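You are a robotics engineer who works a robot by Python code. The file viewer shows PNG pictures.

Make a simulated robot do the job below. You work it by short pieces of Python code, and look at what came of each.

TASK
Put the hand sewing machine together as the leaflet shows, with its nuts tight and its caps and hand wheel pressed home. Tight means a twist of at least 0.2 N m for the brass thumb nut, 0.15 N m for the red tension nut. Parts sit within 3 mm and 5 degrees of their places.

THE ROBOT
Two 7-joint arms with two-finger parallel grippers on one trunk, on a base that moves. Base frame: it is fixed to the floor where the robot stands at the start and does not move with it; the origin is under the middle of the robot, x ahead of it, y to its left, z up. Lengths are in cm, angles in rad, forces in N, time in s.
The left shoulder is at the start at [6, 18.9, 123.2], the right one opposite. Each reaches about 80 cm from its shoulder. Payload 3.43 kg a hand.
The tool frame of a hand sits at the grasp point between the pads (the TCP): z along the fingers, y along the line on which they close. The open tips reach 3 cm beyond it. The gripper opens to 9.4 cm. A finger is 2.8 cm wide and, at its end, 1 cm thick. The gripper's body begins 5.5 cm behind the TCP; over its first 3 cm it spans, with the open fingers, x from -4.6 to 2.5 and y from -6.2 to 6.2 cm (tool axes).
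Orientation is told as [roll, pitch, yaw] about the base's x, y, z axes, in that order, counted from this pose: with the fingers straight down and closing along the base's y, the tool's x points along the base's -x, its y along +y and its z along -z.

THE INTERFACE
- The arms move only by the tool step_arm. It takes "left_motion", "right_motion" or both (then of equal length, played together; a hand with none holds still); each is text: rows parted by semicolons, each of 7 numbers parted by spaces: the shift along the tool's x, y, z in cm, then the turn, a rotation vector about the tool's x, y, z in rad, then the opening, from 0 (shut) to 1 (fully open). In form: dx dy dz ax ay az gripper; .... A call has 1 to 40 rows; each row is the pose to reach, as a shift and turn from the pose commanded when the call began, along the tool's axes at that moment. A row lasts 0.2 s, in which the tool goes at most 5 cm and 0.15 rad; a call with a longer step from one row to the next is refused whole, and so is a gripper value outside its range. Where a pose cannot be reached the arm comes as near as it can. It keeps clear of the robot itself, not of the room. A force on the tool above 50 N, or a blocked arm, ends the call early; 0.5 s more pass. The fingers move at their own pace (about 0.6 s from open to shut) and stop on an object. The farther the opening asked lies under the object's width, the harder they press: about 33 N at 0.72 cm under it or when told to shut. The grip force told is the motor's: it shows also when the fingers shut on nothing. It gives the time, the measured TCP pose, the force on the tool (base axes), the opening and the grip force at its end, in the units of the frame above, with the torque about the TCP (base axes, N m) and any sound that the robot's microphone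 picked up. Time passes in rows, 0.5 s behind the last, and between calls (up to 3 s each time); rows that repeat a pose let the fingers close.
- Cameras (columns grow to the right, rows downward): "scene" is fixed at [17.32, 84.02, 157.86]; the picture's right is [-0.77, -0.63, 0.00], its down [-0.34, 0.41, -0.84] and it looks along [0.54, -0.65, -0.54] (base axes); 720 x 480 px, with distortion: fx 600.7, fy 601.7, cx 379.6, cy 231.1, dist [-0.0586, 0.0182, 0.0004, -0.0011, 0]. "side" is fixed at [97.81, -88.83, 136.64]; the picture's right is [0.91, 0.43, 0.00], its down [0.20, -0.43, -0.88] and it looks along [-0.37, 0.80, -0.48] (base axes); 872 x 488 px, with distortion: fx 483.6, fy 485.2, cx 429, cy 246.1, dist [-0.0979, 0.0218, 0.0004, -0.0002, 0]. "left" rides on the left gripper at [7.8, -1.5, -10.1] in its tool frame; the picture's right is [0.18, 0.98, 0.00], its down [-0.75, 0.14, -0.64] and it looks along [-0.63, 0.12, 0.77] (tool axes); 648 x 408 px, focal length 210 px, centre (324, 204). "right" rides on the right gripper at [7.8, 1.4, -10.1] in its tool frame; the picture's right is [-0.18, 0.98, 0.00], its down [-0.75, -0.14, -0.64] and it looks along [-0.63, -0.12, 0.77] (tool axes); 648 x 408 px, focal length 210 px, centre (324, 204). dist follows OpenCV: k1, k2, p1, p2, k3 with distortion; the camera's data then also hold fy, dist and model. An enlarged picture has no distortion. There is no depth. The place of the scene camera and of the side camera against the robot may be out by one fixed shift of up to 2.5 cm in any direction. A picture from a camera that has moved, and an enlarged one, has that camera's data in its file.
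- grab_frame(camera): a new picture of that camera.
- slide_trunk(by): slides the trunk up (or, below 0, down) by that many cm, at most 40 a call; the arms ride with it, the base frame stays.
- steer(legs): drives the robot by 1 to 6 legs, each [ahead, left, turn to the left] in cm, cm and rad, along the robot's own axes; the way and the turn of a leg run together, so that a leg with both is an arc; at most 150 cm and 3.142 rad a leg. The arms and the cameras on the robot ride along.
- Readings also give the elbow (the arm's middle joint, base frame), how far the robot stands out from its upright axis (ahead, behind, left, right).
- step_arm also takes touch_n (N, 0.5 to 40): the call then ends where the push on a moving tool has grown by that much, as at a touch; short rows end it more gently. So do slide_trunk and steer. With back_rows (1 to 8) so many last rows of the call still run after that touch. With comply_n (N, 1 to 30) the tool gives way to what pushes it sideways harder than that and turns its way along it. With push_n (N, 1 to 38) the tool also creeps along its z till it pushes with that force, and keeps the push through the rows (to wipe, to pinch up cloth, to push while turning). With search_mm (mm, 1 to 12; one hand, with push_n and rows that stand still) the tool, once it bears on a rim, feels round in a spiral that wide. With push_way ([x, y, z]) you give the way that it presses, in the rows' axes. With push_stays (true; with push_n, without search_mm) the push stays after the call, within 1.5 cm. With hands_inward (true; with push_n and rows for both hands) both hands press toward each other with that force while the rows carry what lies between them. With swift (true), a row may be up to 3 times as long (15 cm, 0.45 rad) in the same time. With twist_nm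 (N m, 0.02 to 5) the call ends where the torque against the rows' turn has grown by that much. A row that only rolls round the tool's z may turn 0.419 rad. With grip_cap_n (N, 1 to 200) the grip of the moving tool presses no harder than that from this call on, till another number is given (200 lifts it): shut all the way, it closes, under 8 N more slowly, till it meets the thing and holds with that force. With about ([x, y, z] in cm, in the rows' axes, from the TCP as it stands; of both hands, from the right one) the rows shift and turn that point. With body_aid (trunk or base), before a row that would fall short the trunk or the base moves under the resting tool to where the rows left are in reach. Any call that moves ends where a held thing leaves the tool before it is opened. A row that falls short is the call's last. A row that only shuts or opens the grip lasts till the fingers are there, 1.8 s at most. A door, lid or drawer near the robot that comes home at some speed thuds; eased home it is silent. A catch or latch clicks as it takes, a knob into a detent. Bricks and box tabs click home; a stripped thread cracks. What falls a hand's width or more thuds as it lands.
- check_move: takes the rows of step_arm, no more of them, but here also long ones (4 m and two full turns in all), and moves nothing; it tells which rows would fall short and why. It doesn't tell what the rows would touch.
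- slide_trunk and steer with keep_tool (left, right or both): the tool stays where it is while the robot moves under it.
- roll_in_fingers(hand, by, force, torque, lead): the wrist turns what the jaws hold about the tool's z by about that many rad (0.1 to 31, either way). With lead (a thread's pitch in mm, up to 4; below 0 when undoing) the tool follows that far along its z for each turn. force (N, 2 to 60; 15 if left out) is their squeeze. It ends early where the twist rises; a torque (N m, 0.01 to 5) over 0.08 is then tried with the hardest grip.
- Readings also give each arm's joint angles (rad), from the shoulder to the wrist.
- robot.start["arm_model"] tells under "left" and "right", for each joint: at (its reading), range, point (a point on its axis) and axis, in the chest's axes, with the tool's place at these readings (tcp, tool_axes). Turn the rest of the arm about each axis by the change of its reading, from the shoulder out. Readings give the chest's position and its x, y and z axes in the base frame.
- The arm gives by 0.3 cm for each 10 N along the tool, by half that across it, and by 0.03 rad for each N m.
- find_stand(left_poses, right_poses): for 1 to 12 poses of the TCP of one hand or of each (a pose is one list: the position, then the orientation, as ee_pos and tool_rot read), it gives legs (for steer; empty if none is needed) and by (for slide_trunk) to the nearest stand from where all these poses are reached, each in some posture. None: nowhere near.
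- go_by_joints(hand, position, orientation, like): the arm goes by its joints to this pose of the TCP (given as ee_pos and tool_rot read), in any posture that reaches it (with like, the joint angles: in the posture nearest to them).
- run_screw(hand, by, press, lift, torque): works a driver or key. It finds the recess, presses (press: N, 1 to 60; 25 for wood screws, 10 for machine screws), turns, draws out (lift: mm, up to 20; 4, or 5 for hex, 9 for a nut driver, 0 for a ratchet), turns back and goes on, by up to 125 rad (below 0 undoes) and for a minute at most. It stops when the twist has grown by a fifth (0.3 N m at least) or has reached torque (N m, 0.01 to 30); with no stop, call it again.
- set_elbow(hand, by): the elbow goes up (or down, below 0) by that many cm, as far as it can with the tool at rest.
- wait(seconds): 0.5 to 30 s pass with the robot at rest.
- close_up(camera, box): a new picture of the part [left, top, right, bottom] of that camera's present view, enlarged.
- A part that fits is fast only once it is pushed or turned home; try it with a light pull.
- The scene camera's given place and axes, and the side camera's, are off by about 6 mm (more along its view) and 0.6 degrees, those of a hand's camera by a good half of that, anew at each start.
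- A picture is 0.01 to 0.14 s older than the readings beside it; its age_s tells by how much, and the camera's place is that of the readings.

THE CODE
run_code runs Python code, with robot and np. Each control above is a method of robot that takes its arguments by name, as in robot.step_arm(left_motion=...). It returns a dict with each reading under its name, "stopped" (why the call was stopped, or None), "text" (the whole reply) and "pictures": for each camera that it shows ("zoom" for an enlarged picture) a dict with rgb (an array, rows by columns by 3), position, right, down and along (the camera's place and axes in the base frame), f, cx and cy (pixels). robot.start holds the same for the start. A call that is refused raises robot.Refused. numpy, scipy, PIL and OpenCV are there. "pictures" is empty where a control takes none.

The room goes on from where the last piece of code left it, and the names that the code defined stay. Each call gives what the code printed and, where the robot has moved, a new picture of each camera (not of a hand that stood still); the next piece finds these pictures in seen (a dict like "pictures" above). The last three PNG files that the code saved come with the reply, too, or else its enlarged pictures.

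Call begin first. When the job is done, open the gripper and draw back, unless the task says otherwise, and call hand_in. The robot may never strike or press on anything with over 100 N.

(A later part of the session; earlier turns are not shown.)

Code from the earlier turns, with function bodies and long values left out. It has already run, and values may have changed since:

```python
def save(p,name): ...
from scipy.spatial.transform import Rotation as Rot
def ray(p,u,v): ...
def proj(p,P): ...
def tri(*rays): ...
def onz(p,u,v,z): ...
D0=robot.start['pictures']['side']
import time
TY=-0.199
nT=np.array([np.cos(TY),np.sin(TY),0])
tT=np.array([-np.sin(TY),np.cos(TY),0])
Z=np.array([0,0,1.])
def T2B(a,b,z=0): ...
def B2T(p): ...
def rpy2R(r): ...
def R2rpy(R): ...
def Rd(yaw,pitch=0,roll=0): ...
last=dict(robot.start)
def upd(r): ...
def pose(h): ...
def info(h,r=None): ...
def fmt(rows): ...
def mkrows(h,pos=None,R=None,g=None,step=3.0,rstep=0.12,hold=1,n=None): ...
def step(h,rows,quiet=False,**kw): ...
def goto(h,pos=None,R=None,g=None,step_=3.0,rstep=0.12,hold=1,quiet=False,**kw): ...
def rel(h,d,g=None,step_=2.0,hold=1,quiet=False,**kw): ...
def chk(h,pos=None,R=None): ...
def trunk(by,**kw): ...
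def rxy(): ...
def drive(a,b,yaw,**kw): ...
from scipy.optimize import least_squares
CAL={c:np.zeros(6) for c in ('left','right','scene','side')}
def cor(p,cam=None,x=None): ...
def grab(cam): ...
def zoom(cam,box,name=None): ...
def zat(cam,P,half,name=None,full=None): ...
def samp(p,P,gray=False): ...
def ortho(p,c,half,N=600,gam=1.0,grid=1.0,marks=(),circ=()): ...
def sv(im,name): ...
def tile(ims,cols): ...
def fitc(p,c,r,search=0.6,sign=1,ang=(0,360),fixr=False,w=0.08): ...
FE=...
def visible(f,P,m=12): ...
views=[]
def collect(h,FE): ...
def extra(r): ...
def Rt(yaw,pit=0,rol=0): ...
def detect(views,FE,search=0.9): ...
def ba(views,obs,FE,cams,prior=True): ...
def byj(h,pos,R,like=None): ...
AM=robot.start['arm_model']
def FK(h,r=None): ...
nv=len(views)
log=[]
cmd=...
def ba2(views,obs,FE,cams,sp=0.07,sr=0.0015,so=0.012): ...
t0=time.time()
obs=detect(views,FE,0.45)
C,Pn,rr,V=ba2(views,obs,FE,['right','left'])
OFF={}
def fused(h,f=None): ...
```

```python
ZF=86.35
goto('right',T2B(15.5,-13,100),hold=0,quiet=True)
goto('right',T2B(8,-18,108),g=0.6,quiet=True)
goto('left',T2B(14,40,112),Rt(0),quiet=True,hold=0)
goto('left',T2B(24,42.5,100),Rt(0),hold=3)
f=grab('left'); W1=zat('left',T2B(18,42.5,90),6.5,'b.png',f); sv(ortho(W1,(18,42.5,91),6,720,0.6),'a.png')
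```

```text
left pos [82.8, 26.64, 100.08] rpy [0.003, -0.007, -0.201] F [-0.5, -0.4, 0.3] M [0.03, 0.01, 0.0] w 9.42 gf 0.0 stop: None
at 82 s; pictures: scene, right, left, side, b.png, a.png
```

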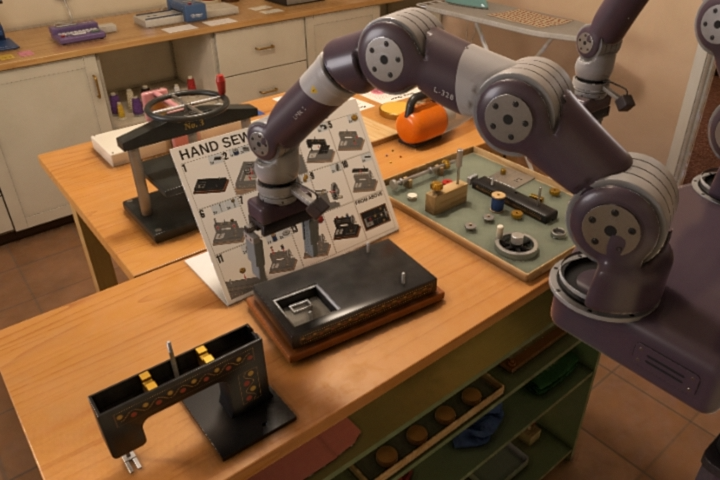

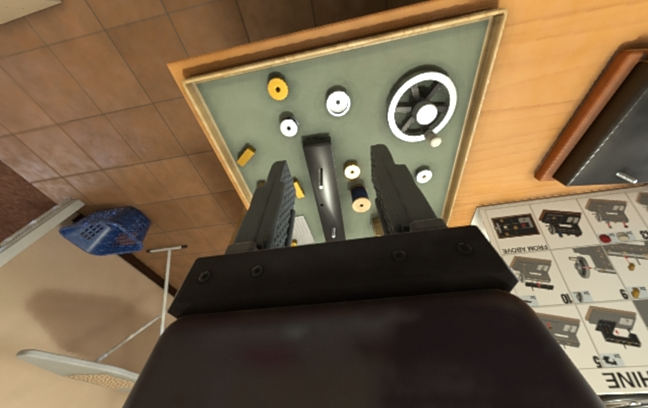

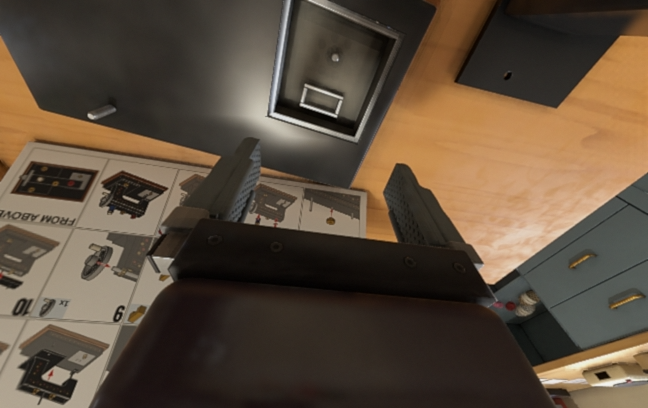

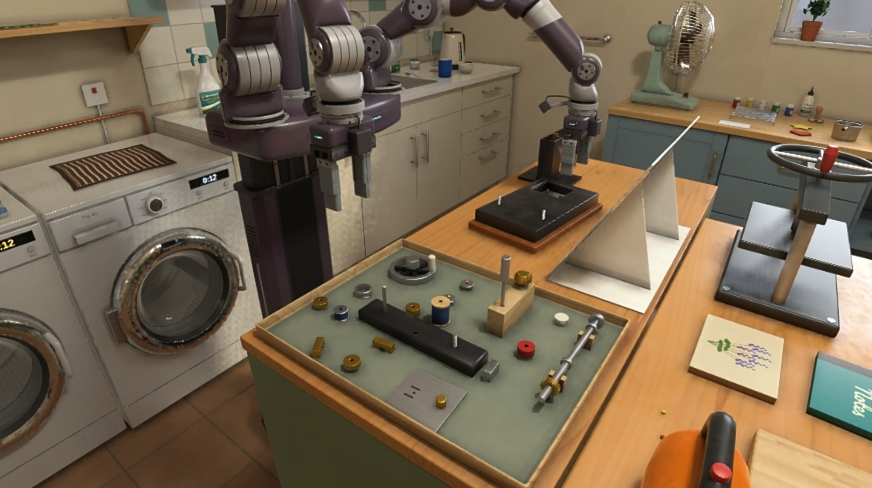

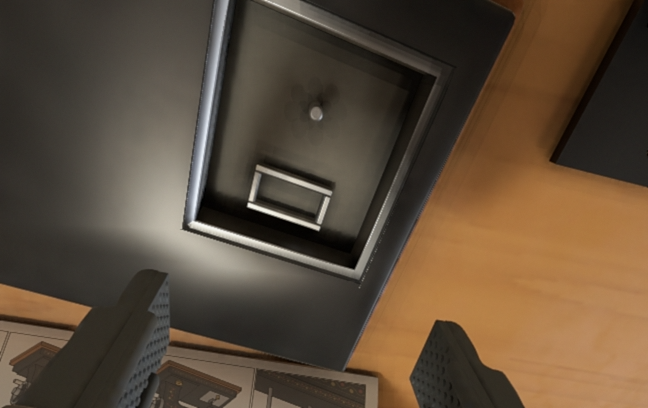

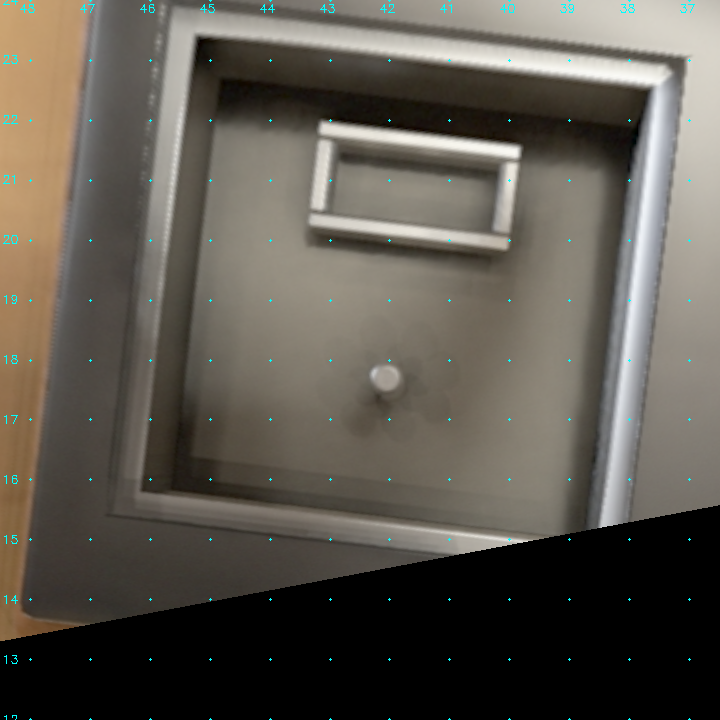

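```python
def look(h,c,half,name=None):
    "zoom of a hand camera on bench point c, camera place fused with TCP reading"
    f=grab(h); p=zat(h,T2B(*c),half,name,f)
    if h in OFF:
        pf,R,cp=fused(h,f); d=cp-f['position']; p['raw']=dict(p['raw']); p['raw']['position']=p['raw']['position']+d; p=cor(p); p['pose']=(pf,R)
    return p
WV=[look('left',(19.3,41.8,89.5),4.5)]
goto('left',T2B(17,42,98),Rt(0),hold=3,quiet=True); WV.append(look('left',(19.3,41.8,89.5),5,'a.png'))
goto('left',T2B(19.5,41,98),Rt(1.45),hold=3,quiet=True); WV.append(look('left',(19.3,41.8,89.5),5,'b.png'))
goto('left',T2B(19.5,42,102),Rt(0),hold=0,quiet=True)
goto('left',T2B(19.5,42,99),Rt(-1.5),hold=3,quiet=True); WV.append(look('left',(19.3,41.8,89.5),5,'c.png'))
```

```text
at 93 s; pictures: scene, left, side, a.png, b.png, c.png
```

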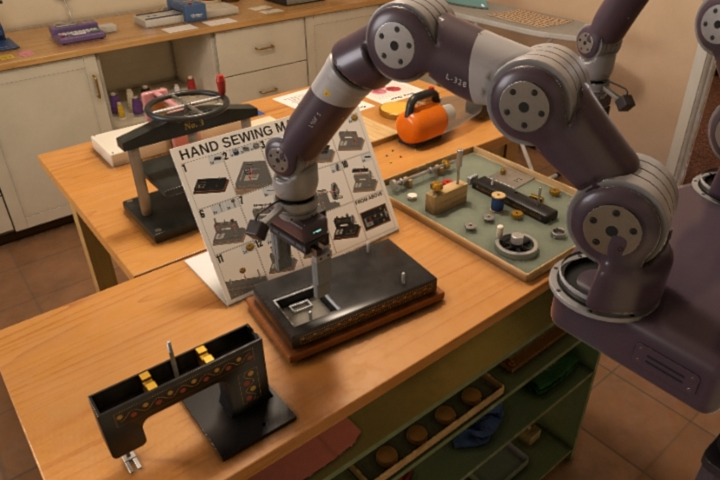

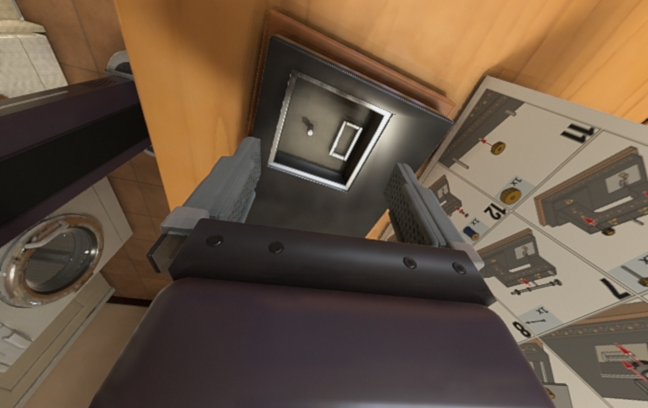

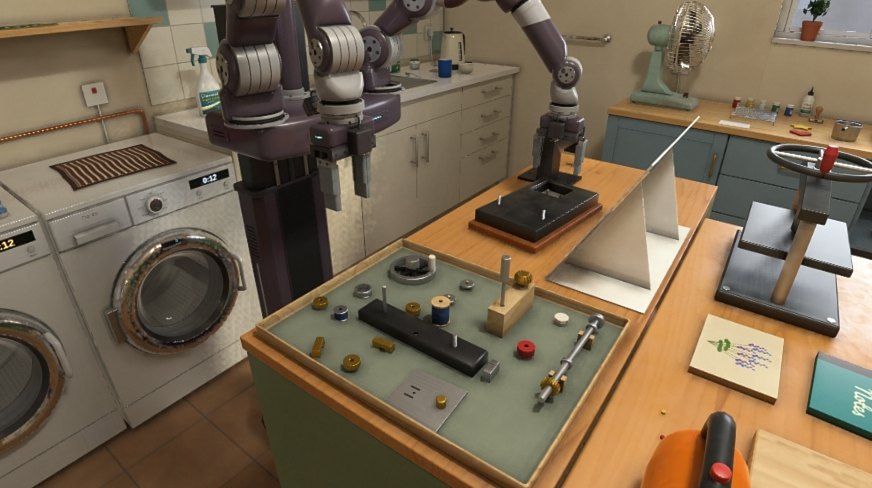

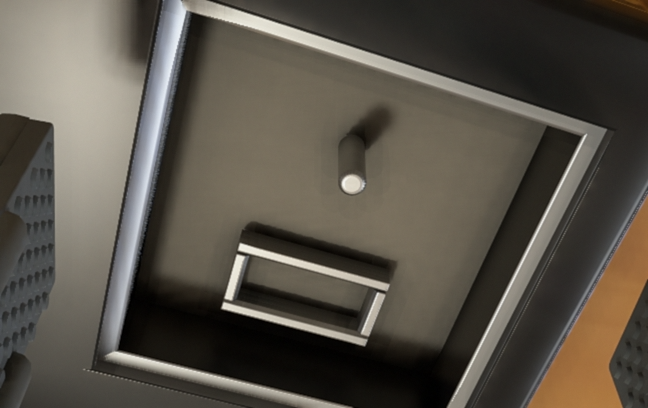

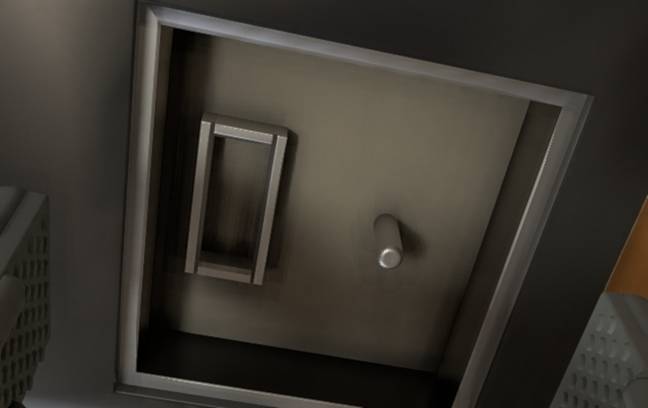

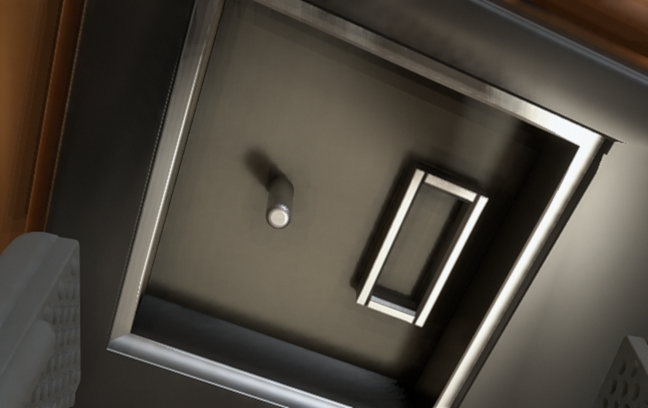

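```python
def T3(*pu):
    P,res=tri(*[ray(p,*uv) for p,uv in pu]); return B2T(P),res
A_,B_,C_=WV[1:4]
M={}
for k,l in {'pin':[(A_,(352,184)),(B_,(390,257)),(C_,(279,216))],'pinbase':[(A_,(354,145)),(B_,(386,226)),(C_,(279,187))],
 'pk--':[(A_,(239,243)),(B_,(287,137)),(C_,(357,303))],'pk-+':[(A_,(389,283)),(B_,(262,284)),(C_,(417,169))],'pk++':[(A_,(366,346)),(B_,(185,272)),(C_,(489,198))],'pk+-':[(A_,(222,308)),(B_,(202,121)),(C_,(421,326))],
 'ld+-':[(A_,(118,351)),(B_,(161,25))],'ld--':[(A_,(188,10)),(B_,(561,107)),(C_,(131,334))],'ld++':[(B_,(136,372)),(C_,(580,146))],'fl++':[(A_,(436,360)),(B_,(167,329))]}.items():
    M[k],res=T3(*l); print(k,M[k],res)
print('ld-+',B2T(onz(A_,585,136,90.5)))
sv(tile([ortho(p,(19.3,41.7,M['pk--'][2]+0.0),4.8,450,0.7) for p in WV],2),'a.png')
```

```text
pin [17.902 42.097 89.852] [0.002 0.153 0.154]
pinbase [17.835 42.133 88.103] [0.018 0.111 0.126]
pk-- [20.43  39.9   88.745] [0.015 0.15  0.164]
pk-+ [20.862 43.612 88.727] [0.027 0.145 0.165]
pk++ [22.78  43.421 88.754] [0.013 0.14  0.151]
pk+- [22.31  39.693 88.741] [0.009 0.136 0.138]
ld+- [22.799 37.422 90.368] [0.067 0.067]
ld-- [14.92  38.38  90.237] [0.069 0.127 0.164]
ld++ [23.863 45.466 90.293] [0.128 0.128]
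fl++ [23.235 45.412 88.226] [0.006 0.006]
ld-+ [15.716 46.339 90.5  ]
at 93 s; pictures: a.png
```

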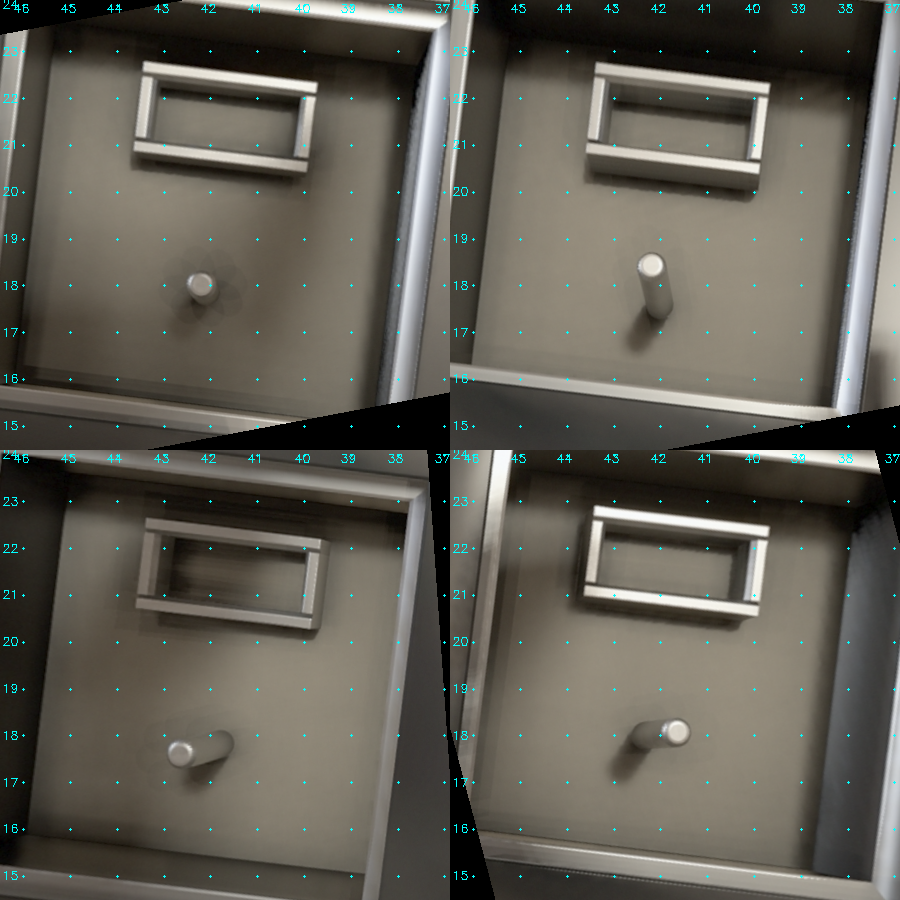

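```python
goto('left',T2B(19.5,42,114),None,hold=0,quiet=True)
goto('left',T2B(1,28,119),Rt(0),quiet=True)
goto('right',T2B(3,-14,118),Rt(0),quiet=True)
for uv in [(122,430),(170,375),(215,350),(60,470),(365,275),(440,225),(500,190)]: print(uv,B2T(onz(D0,*uv,0)))
print(last['stands out'],last['left_joint angles'],last['right_joint angles'])
```

```text
>> left hand out of reach, approached as far as the arm can: row 6 (row 6: joint 6 at its end (1 is at the shoulder); short by 0.5 cm and 0.0 rad)
(122, 430) [-94.892 -42.177   0.   ]
(170, 375) [-107.919  -16.274    0.   ]
(215, 350) [-106.941    4.18     0.   ]
(60, 470) [-94.425 -63.739   0.   ]
(365, 275) [-96.842  88.283   0.   ]
(440, 225) [-99.869 161.729   0.   ]
(500, 190) [-98.377 238.014   0.   ]
[38.2, 24.7, 26.3, 26.9] [0.049, -0.127, 0.227, 2.211, 0.0, 0.829, -0.052] [0.113, 0.154, -0.133, 2.344, 0.0, 0.775, -0.112]
at 101 s; pictures: scene, right, left, side
```

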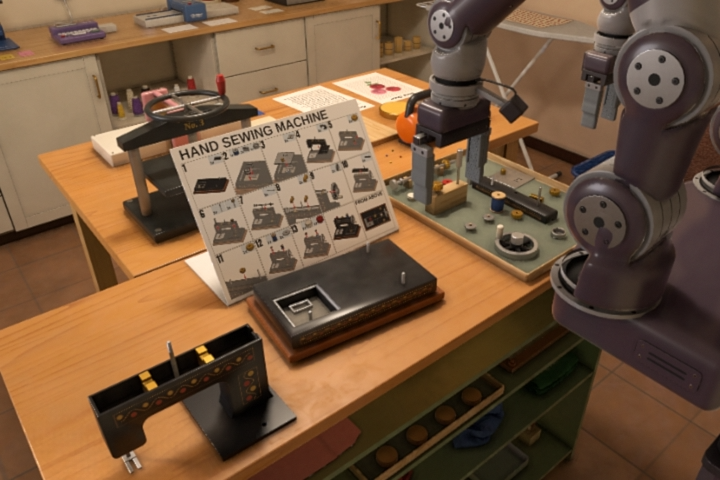

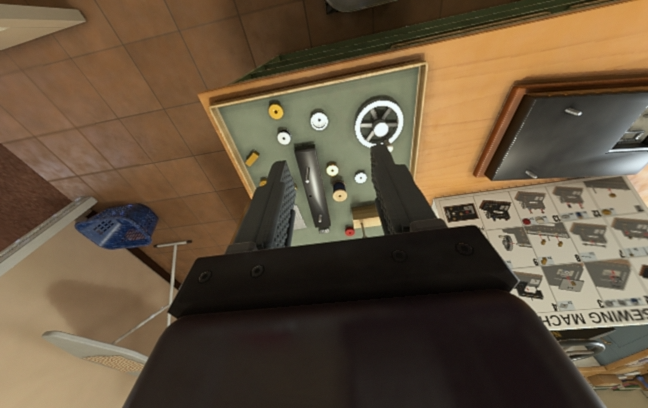

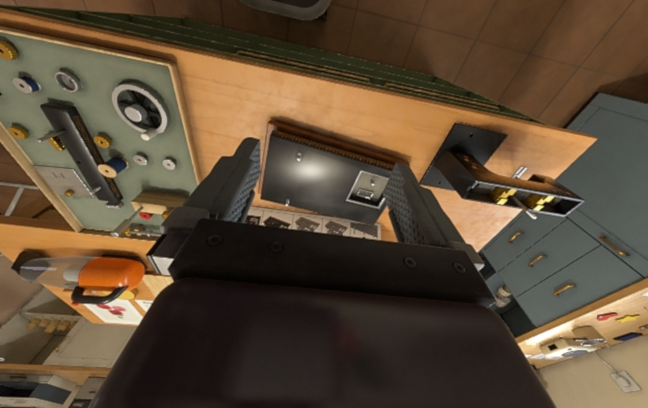

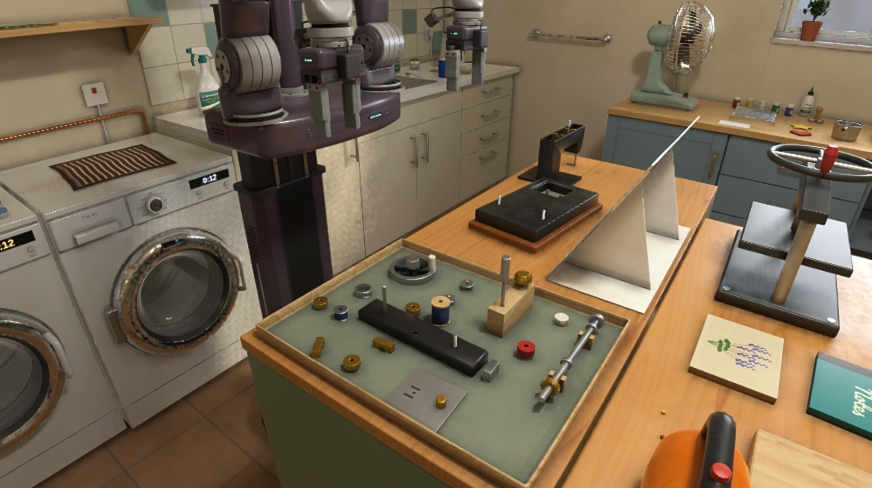

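```python
drive(-43,-15,TY)
drive(-43,-15,TY+np.pi/2)
drive(-31,-30,TY+np.pi/2)
print(last['stands out']); print(B2T(pose('right')[0]),B2T(pose('left')[0]))
a=zoom('right',[150,0,500,220],'a.png')
```

```text
robot at [-43.04  -15.004] -0.201 None
robot at [-43.117 -14.928] 1.379 None
robot at [-30.88  -29.874] 1.381 None
[38.2, 25.1, 26.4, 26.8]
[ -9.179   3.852 118.03 ] [-51.328   1.309 118.87 ]
at 109 s; pictures: scene, right, left, side, a.png
```

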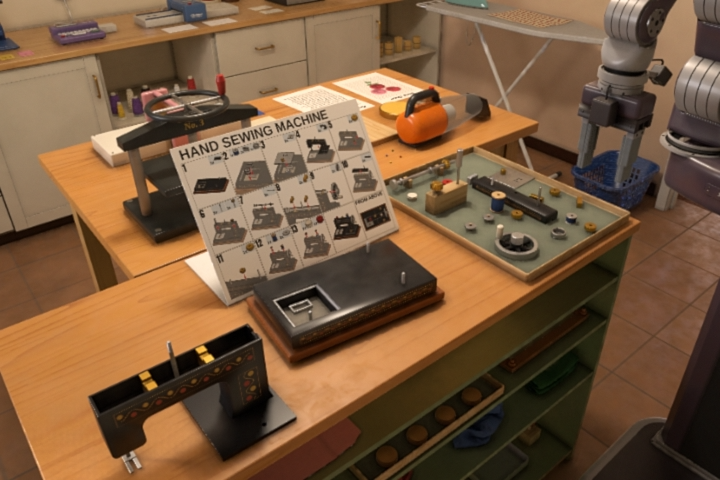

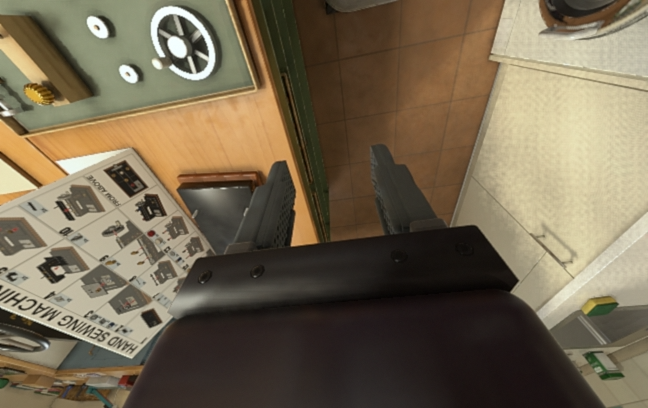

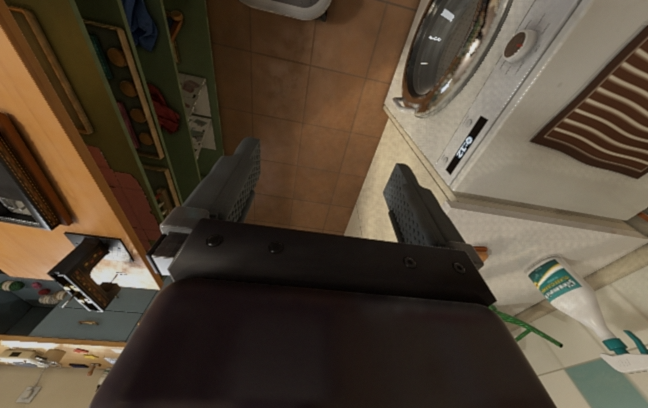

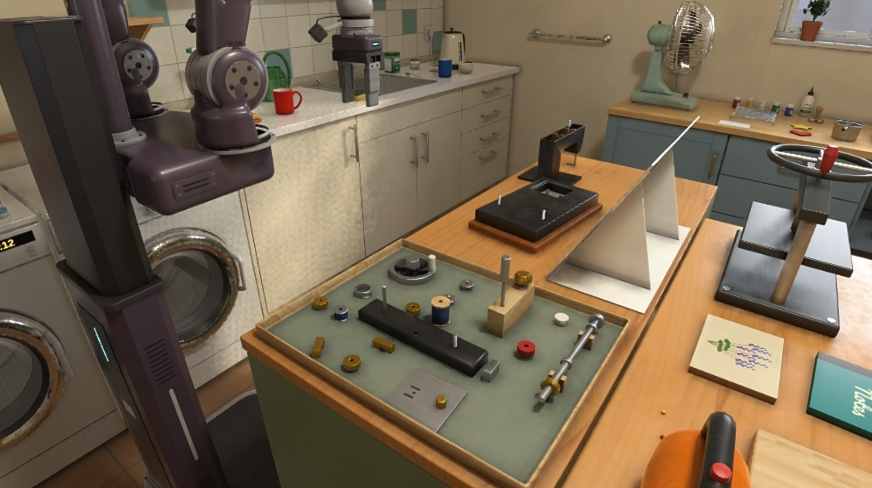

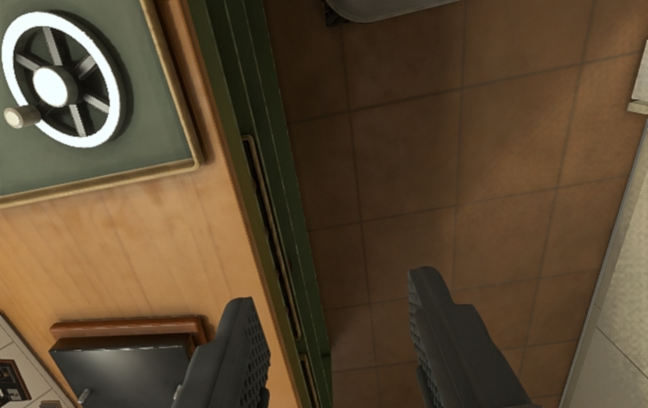

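```python
print('wheel',B2T(onz(a,325,20,3)),'body',B2T(onz(a,326,2,15)),'cab',B2T(onz(a,268,20,0)),B2T(onz(a,300,205,0)),'edge',B2T(onz(a,188,20,86)))
HP=TY+np.pi/2
drive(-26,-30,HP)
goto('right',T2B(14,-12,112),Rt(0.6),quiet=True,hold=0)
goto('right',T2B(15,-16,101),Rt(0),g=1,hold=3)
print(last['right_joint angles'])
def landmarks(h,keys,search=0.5):
    out=[]
    for k in keys:
        c=FE[k]; f=grab(h)
        if not visible(f,T2B(*c[:3])): continue
        p=look(h,c[:3],2.2); r=fitc(p,c[:3],c[3],search,c[4]); print(k,r[:2]-np.array(c[:2]),r[2:]); out.append(r[:2]-np.array(c[:2]))
    return out
landmarks('right',['bobbin','case','nutC'])
sv(np.zeros((8,8,3),np.uint8),'a.png')
```

```text
wheel [-11.515  -8.841   3.   ] body [-12.054 -11.096  15.   ] cab [  2.074 -11.282   0.   ] [ 3.177 31.885  0.   ] edge [ 0.073 -7.577 86.   ]
robot at [-25.958 -30.054] 1.381 None
right pos [62.21, -28.85, 100.85] rpy [-0.002, -0.002, -0.198] F [-0.2, 0.1, 0.7] M [-0.01, 0.02, -0.01] w 9.42 gf 0.0 stop: None
[1.236, 0.332, 0.356, 2.381, -0.021, 0.073, 0.363]
bobbin [-0.032 -0.017] [0.332 0.004 0.999]
case [-0.024 -0.024] [0.333 0.    0.999]
nutC [-0.037 -0.029] [0.334 0.001 0.998]
at 116 s; pictures: scene, right, left, side, a.png
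```

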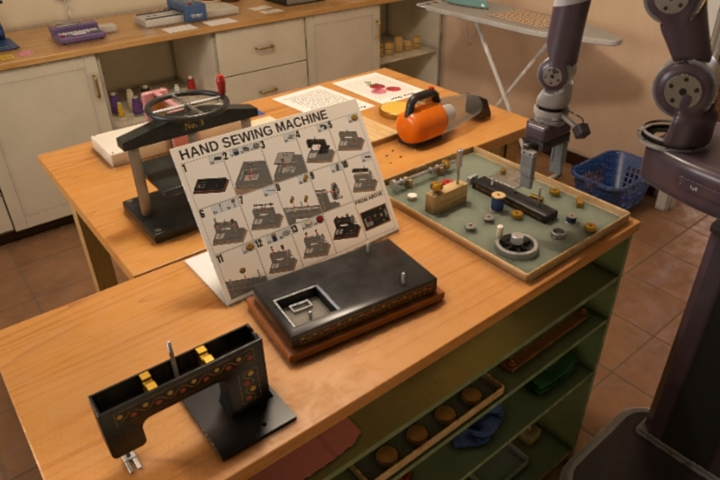

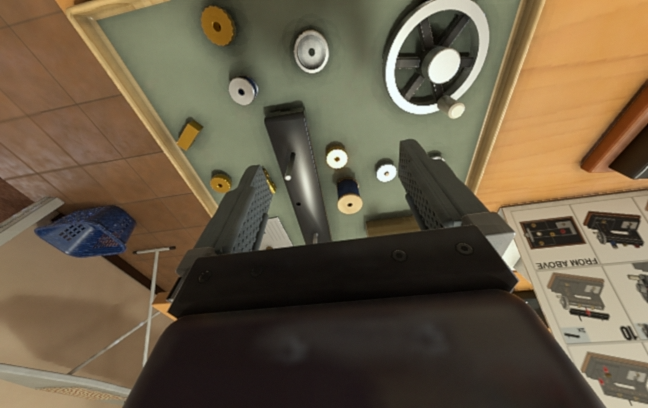

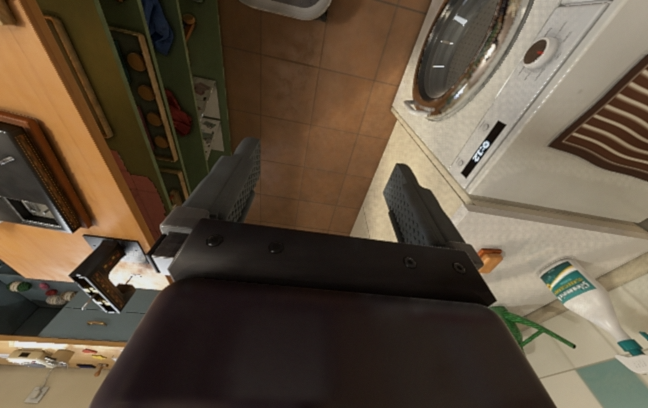

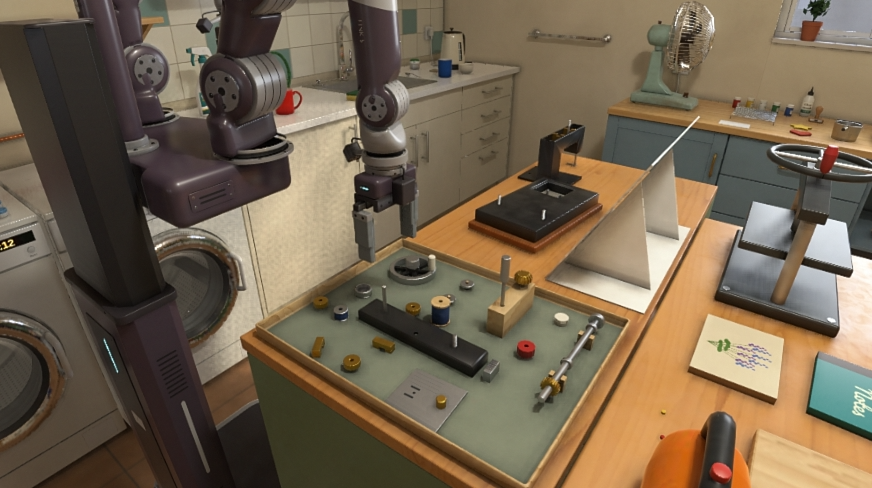

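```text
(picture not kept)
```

```python
def shoulder(h):
    x,y,hd=rxy(); s=1 if h=='left' else -1
    return B2T([x+5.96*np.cos(hd)-s*18.88*np.sin(hd),y+5.96*np.sin(hd)+s*18.88*np.cos(hd),last['chest position'][2]])
def mv(h,a,b,z,R=None,**kw):
    kw.setdefault('quiet',True); return goto(h,T2B(a,b,z),R,**kw)
def here(h): return B2T(pose(h)[0])
print(shoulder('right'))
mv('right',20,-20,104,hold=0)
mv('right',38,-24,98,Rt(0),hold=3); print(here('right'),last['right_joint angles'])
V1=look('right',(35,-24,87),9); sv(ortho(V1,(35,-24,86.6),8,720,0.8),'a.png')
FD1=look('right',(37.5,-19,88),2.5,'b.png')
PL1=look('right',(32.5,-28.5,86.7),6)
```

```text
[ -7.072 -23.979 123.05 ]
[ 38.127 -23.986  97.88 ] [1.58, 0.873, 0.119, 1.562, -0.003, 0.59, 0.002]
at 120 s; pictures: scene, right, side, a.png, b.png
```

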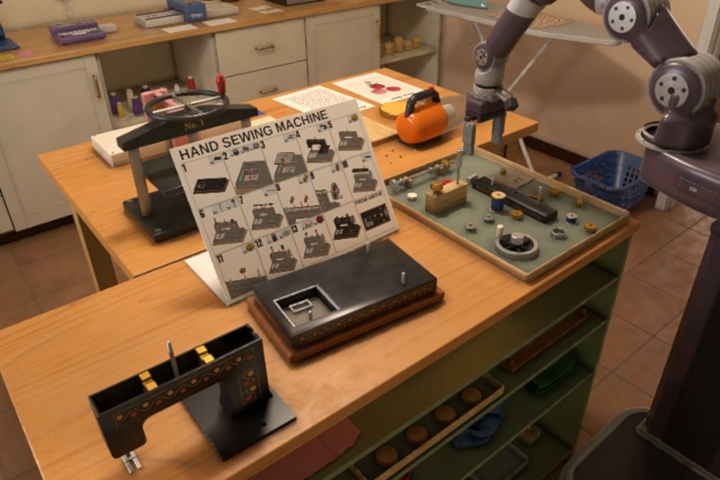

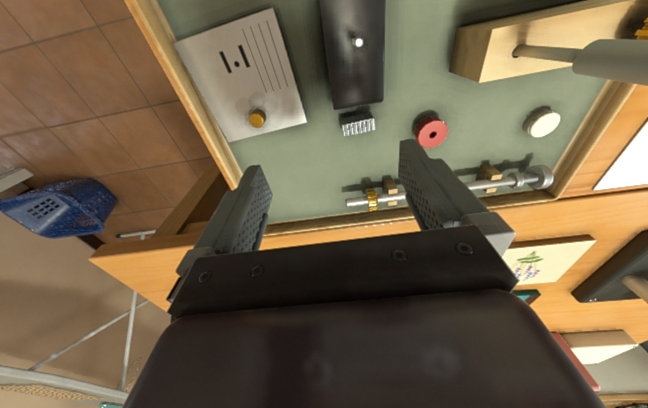

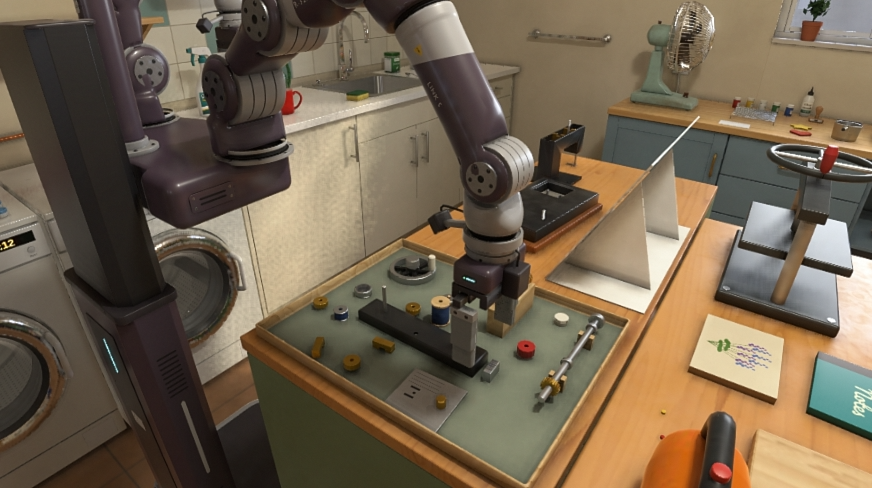

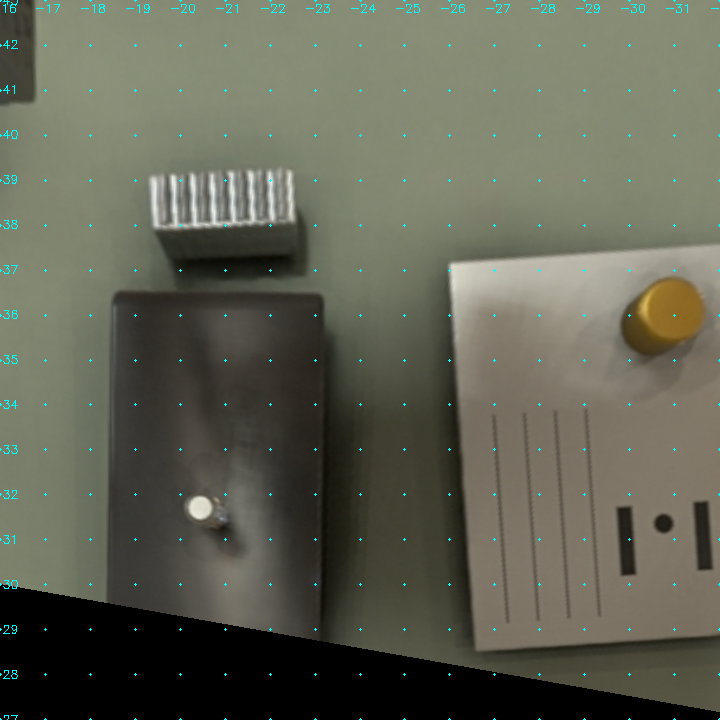

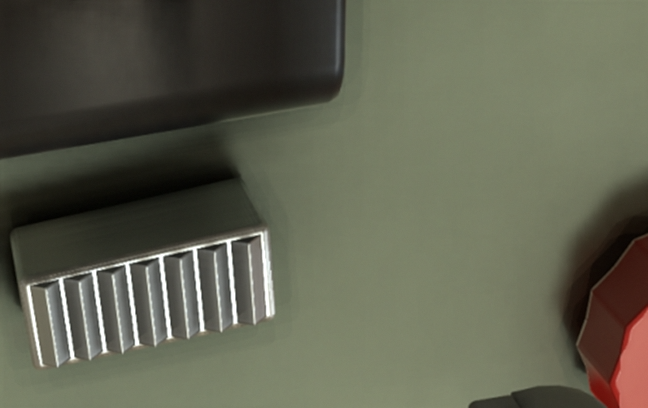

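```python
mv('right',44.5,-22,97,Rt(0),hold=3); print(here('right'),last['right_joint angles'])
FD2=look('right',(37.85,-20.9,87.6),2.2); SH1=look('right',(46,-17,88.5),7)
mv('right',38,-24,96,Rt(1.2),hold=3)
FD3=look('right',(37.85,-20.9,87.6),2.2,'b.png')
for z in (88.0,):
    sv(tile([ortho(p,(37.85,-20.9,z),2.2,320,0.8,0.5) for p in (FD1,FD2,FD3)],3),'a.png')
```

```text
[ 44.537 -22.03   97.4  ] [1.546, 1.098, 0.016, 1.225, 0.005, 0.803, 0.028]
at 124 s; pictures: scene, right, side, b.png, a.png
```

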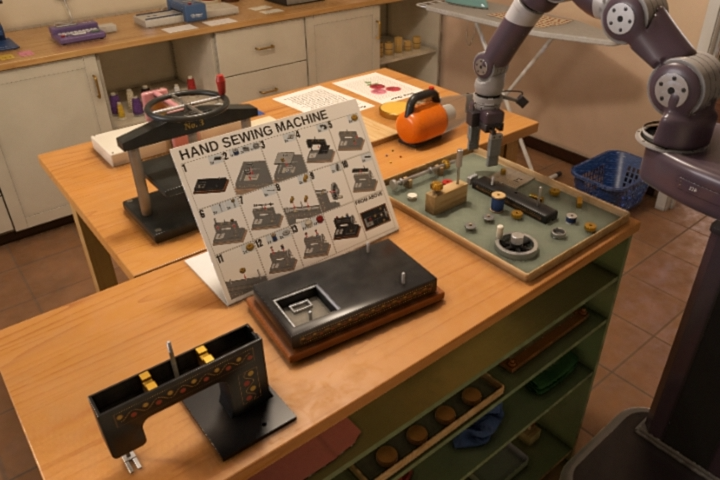

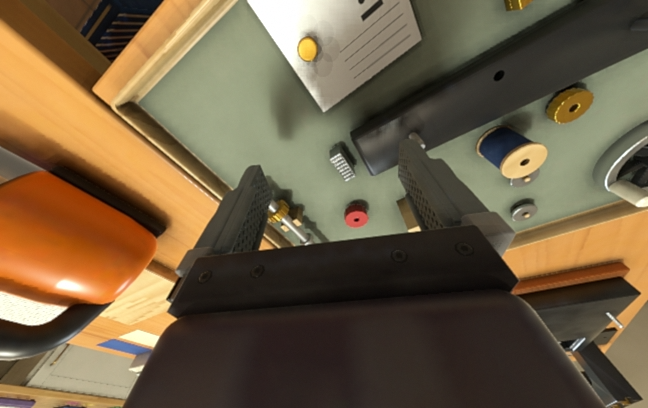

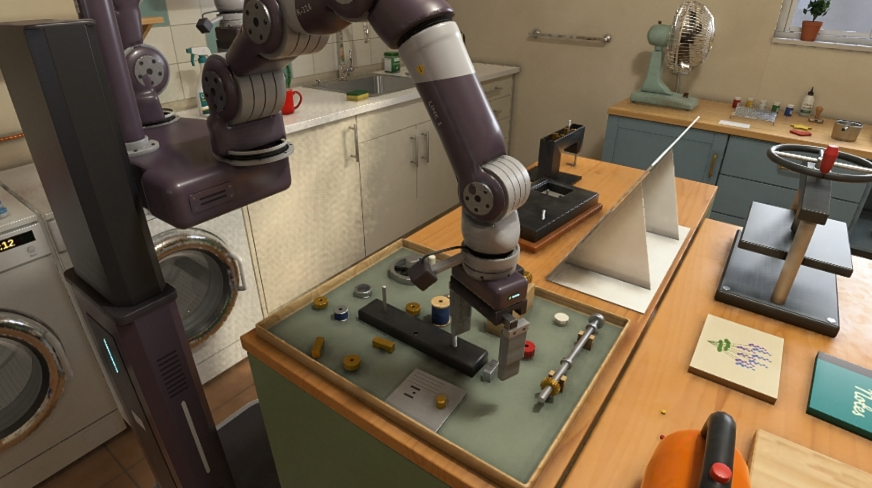

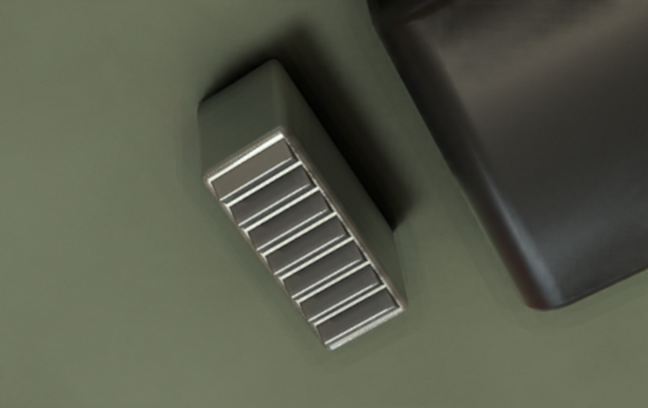

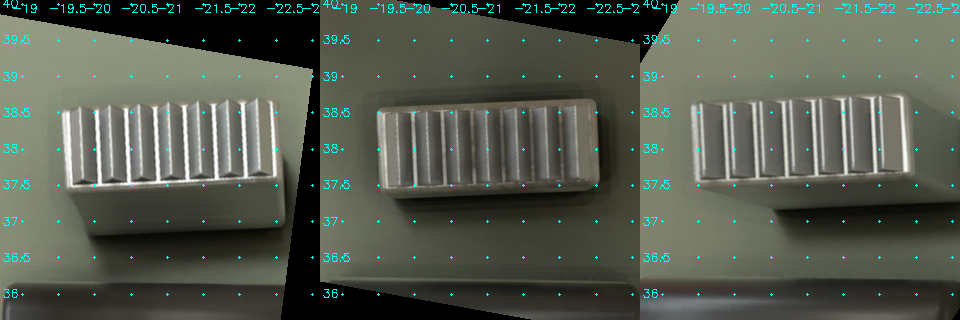

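```python
def mvf(h,a,b,z,R=None,g=None,step_=1.5,hold=2,**kw):
    "move with the fused pose as the start estimate"
    pf,_,_=fused(h); d=T2B(a,b,z)-pf
    kw.setdefault('quiet',True)
    return goto(h,pose(h)[0]+d,R,g,step_,hold=hold,**kw)
def heref(h): return B2T(fused(h)[0])
def dmv(h,da=0,db=0,dz=0,**kw):
    kw.setdefault('quiet',True); return rel(h,da*nT+db*tT+dz*Z,**kw)
def grip(h,g,n=1,**kw): return step(h,[[0,0,0,0,0,0,g]]*n,**kw)
mv('right',38.07,-21.02,95,Rt(0.042),g=0.46,hold=2)
mvf('right',38.07,-21.02,90.3,Rt(0.042),touch_n=4)
print(heref('right')); info('right')
p=look('right',(38.07,-21.02,88),3.2,'b.png'); sv(ortho(p,(38.07,-21.02,88.1),3,500,0.8,0.5,marks=[B2T(p['pose'][0])]),'a.png')
```

```text
[ 38.155 -21.049  90.339]
right pos [84.07, -38.32, 90.24] rpy [0.004, -0.006, -0.154] F [-0.3, 0.6, -0.8] M [0.04, 0.03, 0.02] w 4.29 gf 0.0 stop: None
at 129 s; pictures: scene, right, side, b.png, a.png
```

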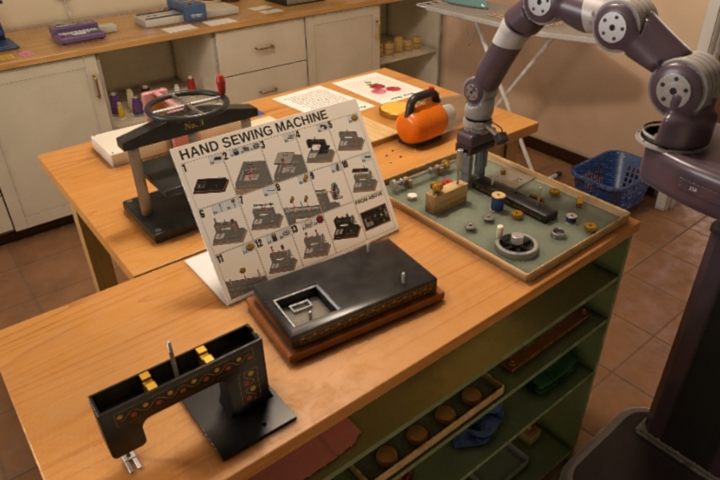

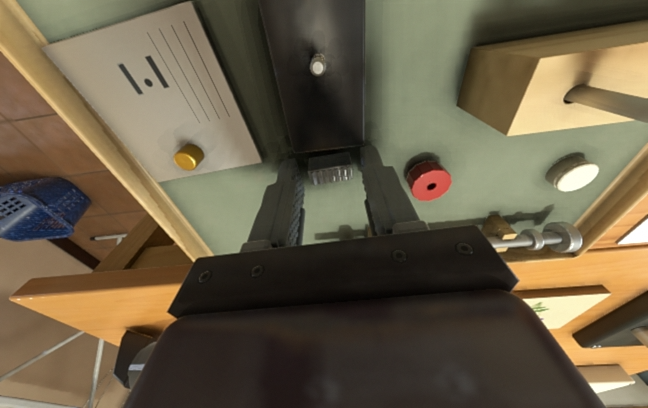

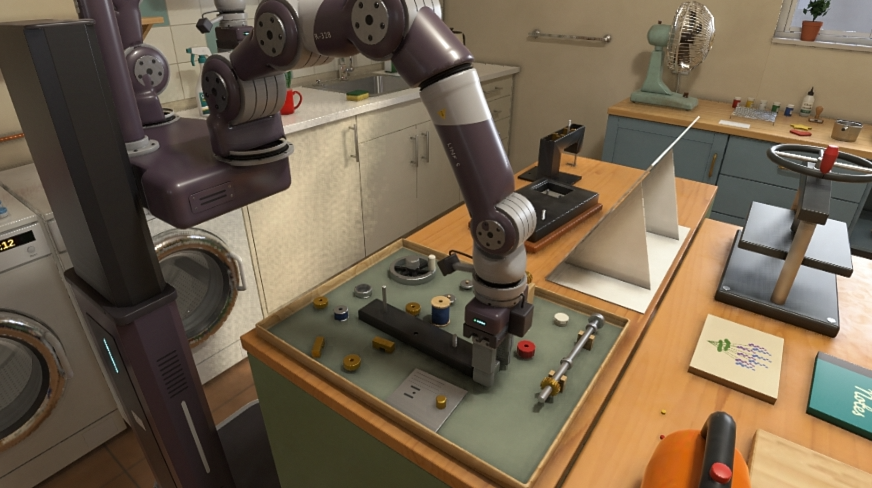

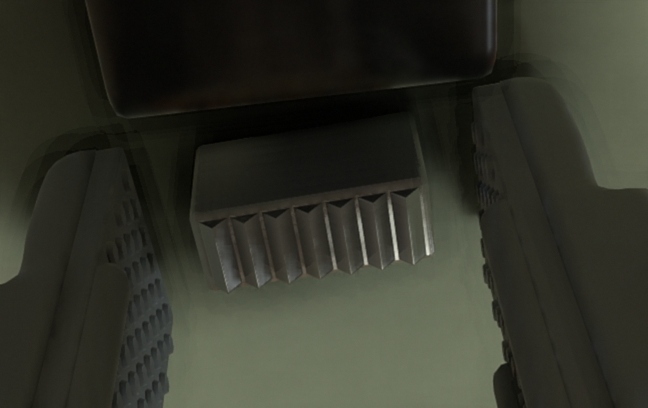

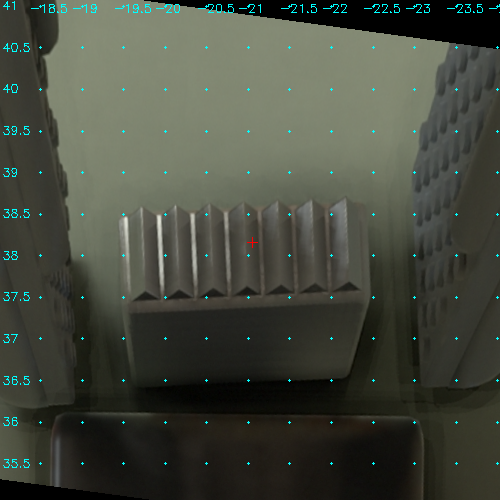

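```python
grip('right',0.2,1); z0=heref('right')[2]; print(z0)
dmv('right',dz=3,step_=1); dmv('right',dz=4,hold=3); info('right')
p=look('right',tuple(here('right')-[0,0,2.6]),3.2,'b.png'); t=B2T(p['pose'][0]); print(t)
sv(ortho(p,(t[0],t[1],t[2]-2.2),2.5,500,0.8,0.5,marks=[t]),'a.png')
```

```text
right pos [84.03, -38.63, 90.32] rpy [0.004, -0.004, -0.154] F [-1.0, 0.3, -1.1] M [0.03, 0.0, 0.0] w 2.88 gf 33.0 stop: None
90.34168597738892
right pos [83.83, -38.49, 97.23] rpy [0.004, -0.004, -0.154] F [0.2, 0.0, -0.1] M [0.01, 0.03, 0.0] w 2.88 gf 32.3 stop: None
[ 38.008 -21.133  97.252]
at 132 s; pictures: scene, right, side, b.png, a.png
```

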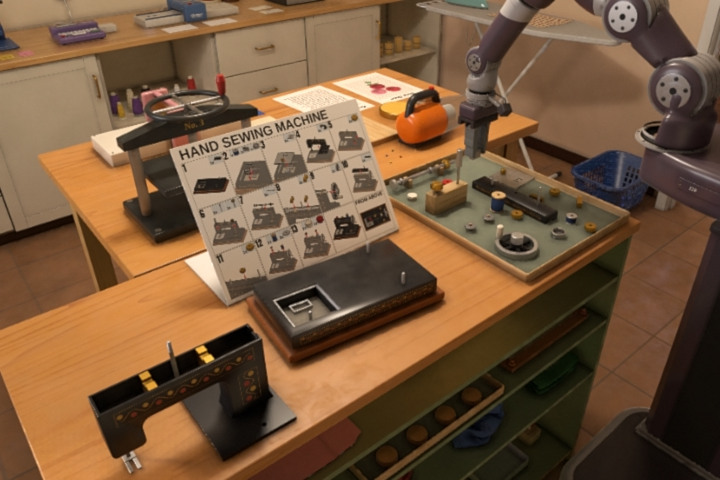

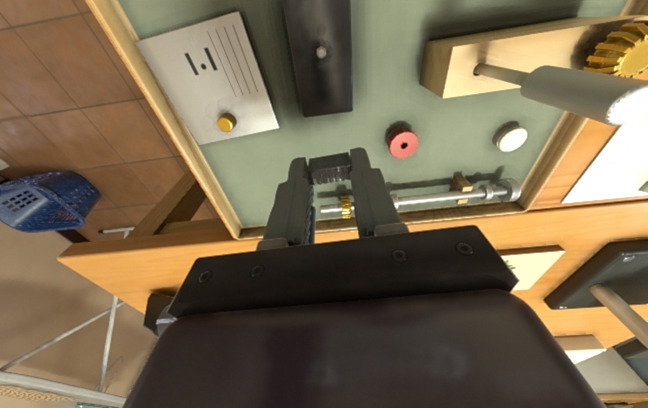

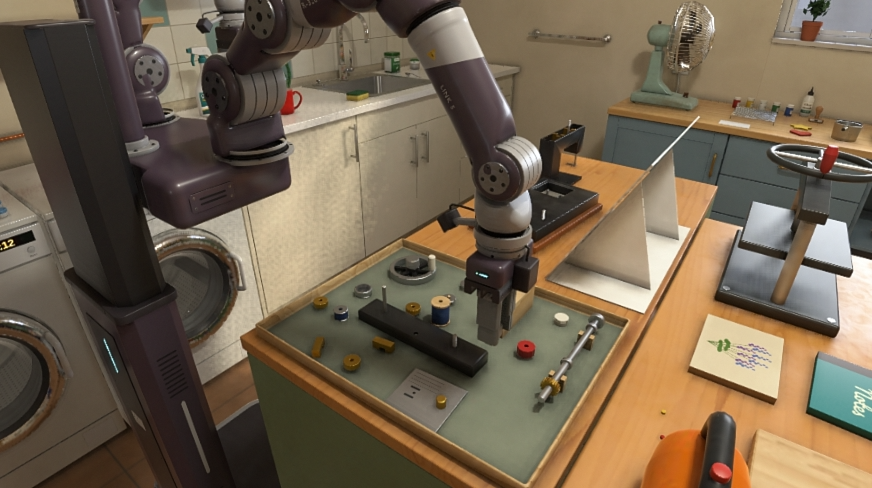

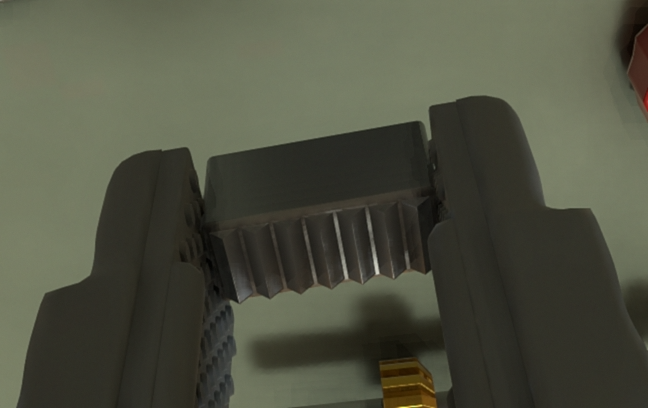

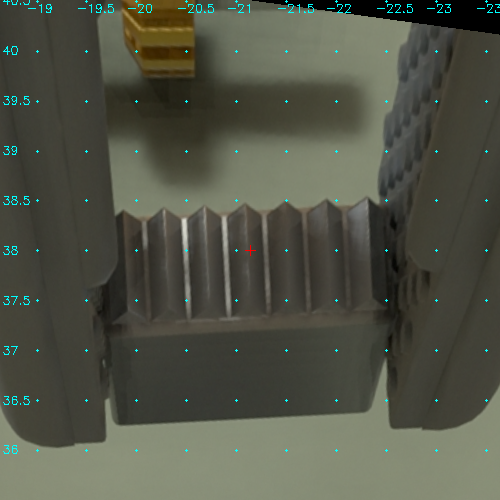

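```python
def carry(b_r,z=108,R=None,a=22,db=24):
    h=here('right')
    if h[2]<z-0.5: mv('right',h[0],h[1],z,hold=0)
    s=shoulder('right'); mv('right',a,s[1]+db,z,R,hold=0)
    drive(-26,b_r,HP)
YB=-0.12
carry(3,R=Rt(YB))
mv('right',21.7,41.6,100,Rt(YB),hold=0)
mv('right',21.7,41.6,95.5,Rt(YB),hold=3); print(last['right_joint angles']); info('right')
p=look('right',(21,41.6,89.5),4,'b.png'); t=B2T(p['pose'][0]); print(t); RV=[p]
sv(tile([ortho(p,(21.6,41.65,88.75),2.5,450,0.7,0.5,marks=[t]),ortho(p,(21.6,41.65,t[2]-2.2),2.5,450,0.7,0.5,marks=[t])],2),'a.png')
```

```text
robot at [-26.16    2.967] 1.382 None
[0.738, 0.817, 0.274, 1.553, -0.002, 0.494, 0.972]
right pos [80.14, 26.34, 95.51] rpy [0.002, -0.003, -0.326] F [0.3, 0.8, -0.1] M [0.02, 0.0, 0.01] w 2.88 gf 32.7 stop: None
[21.519 41.674 95.549]
at 140 s; pictures: scene, right, left, side, b.png, a.png
```

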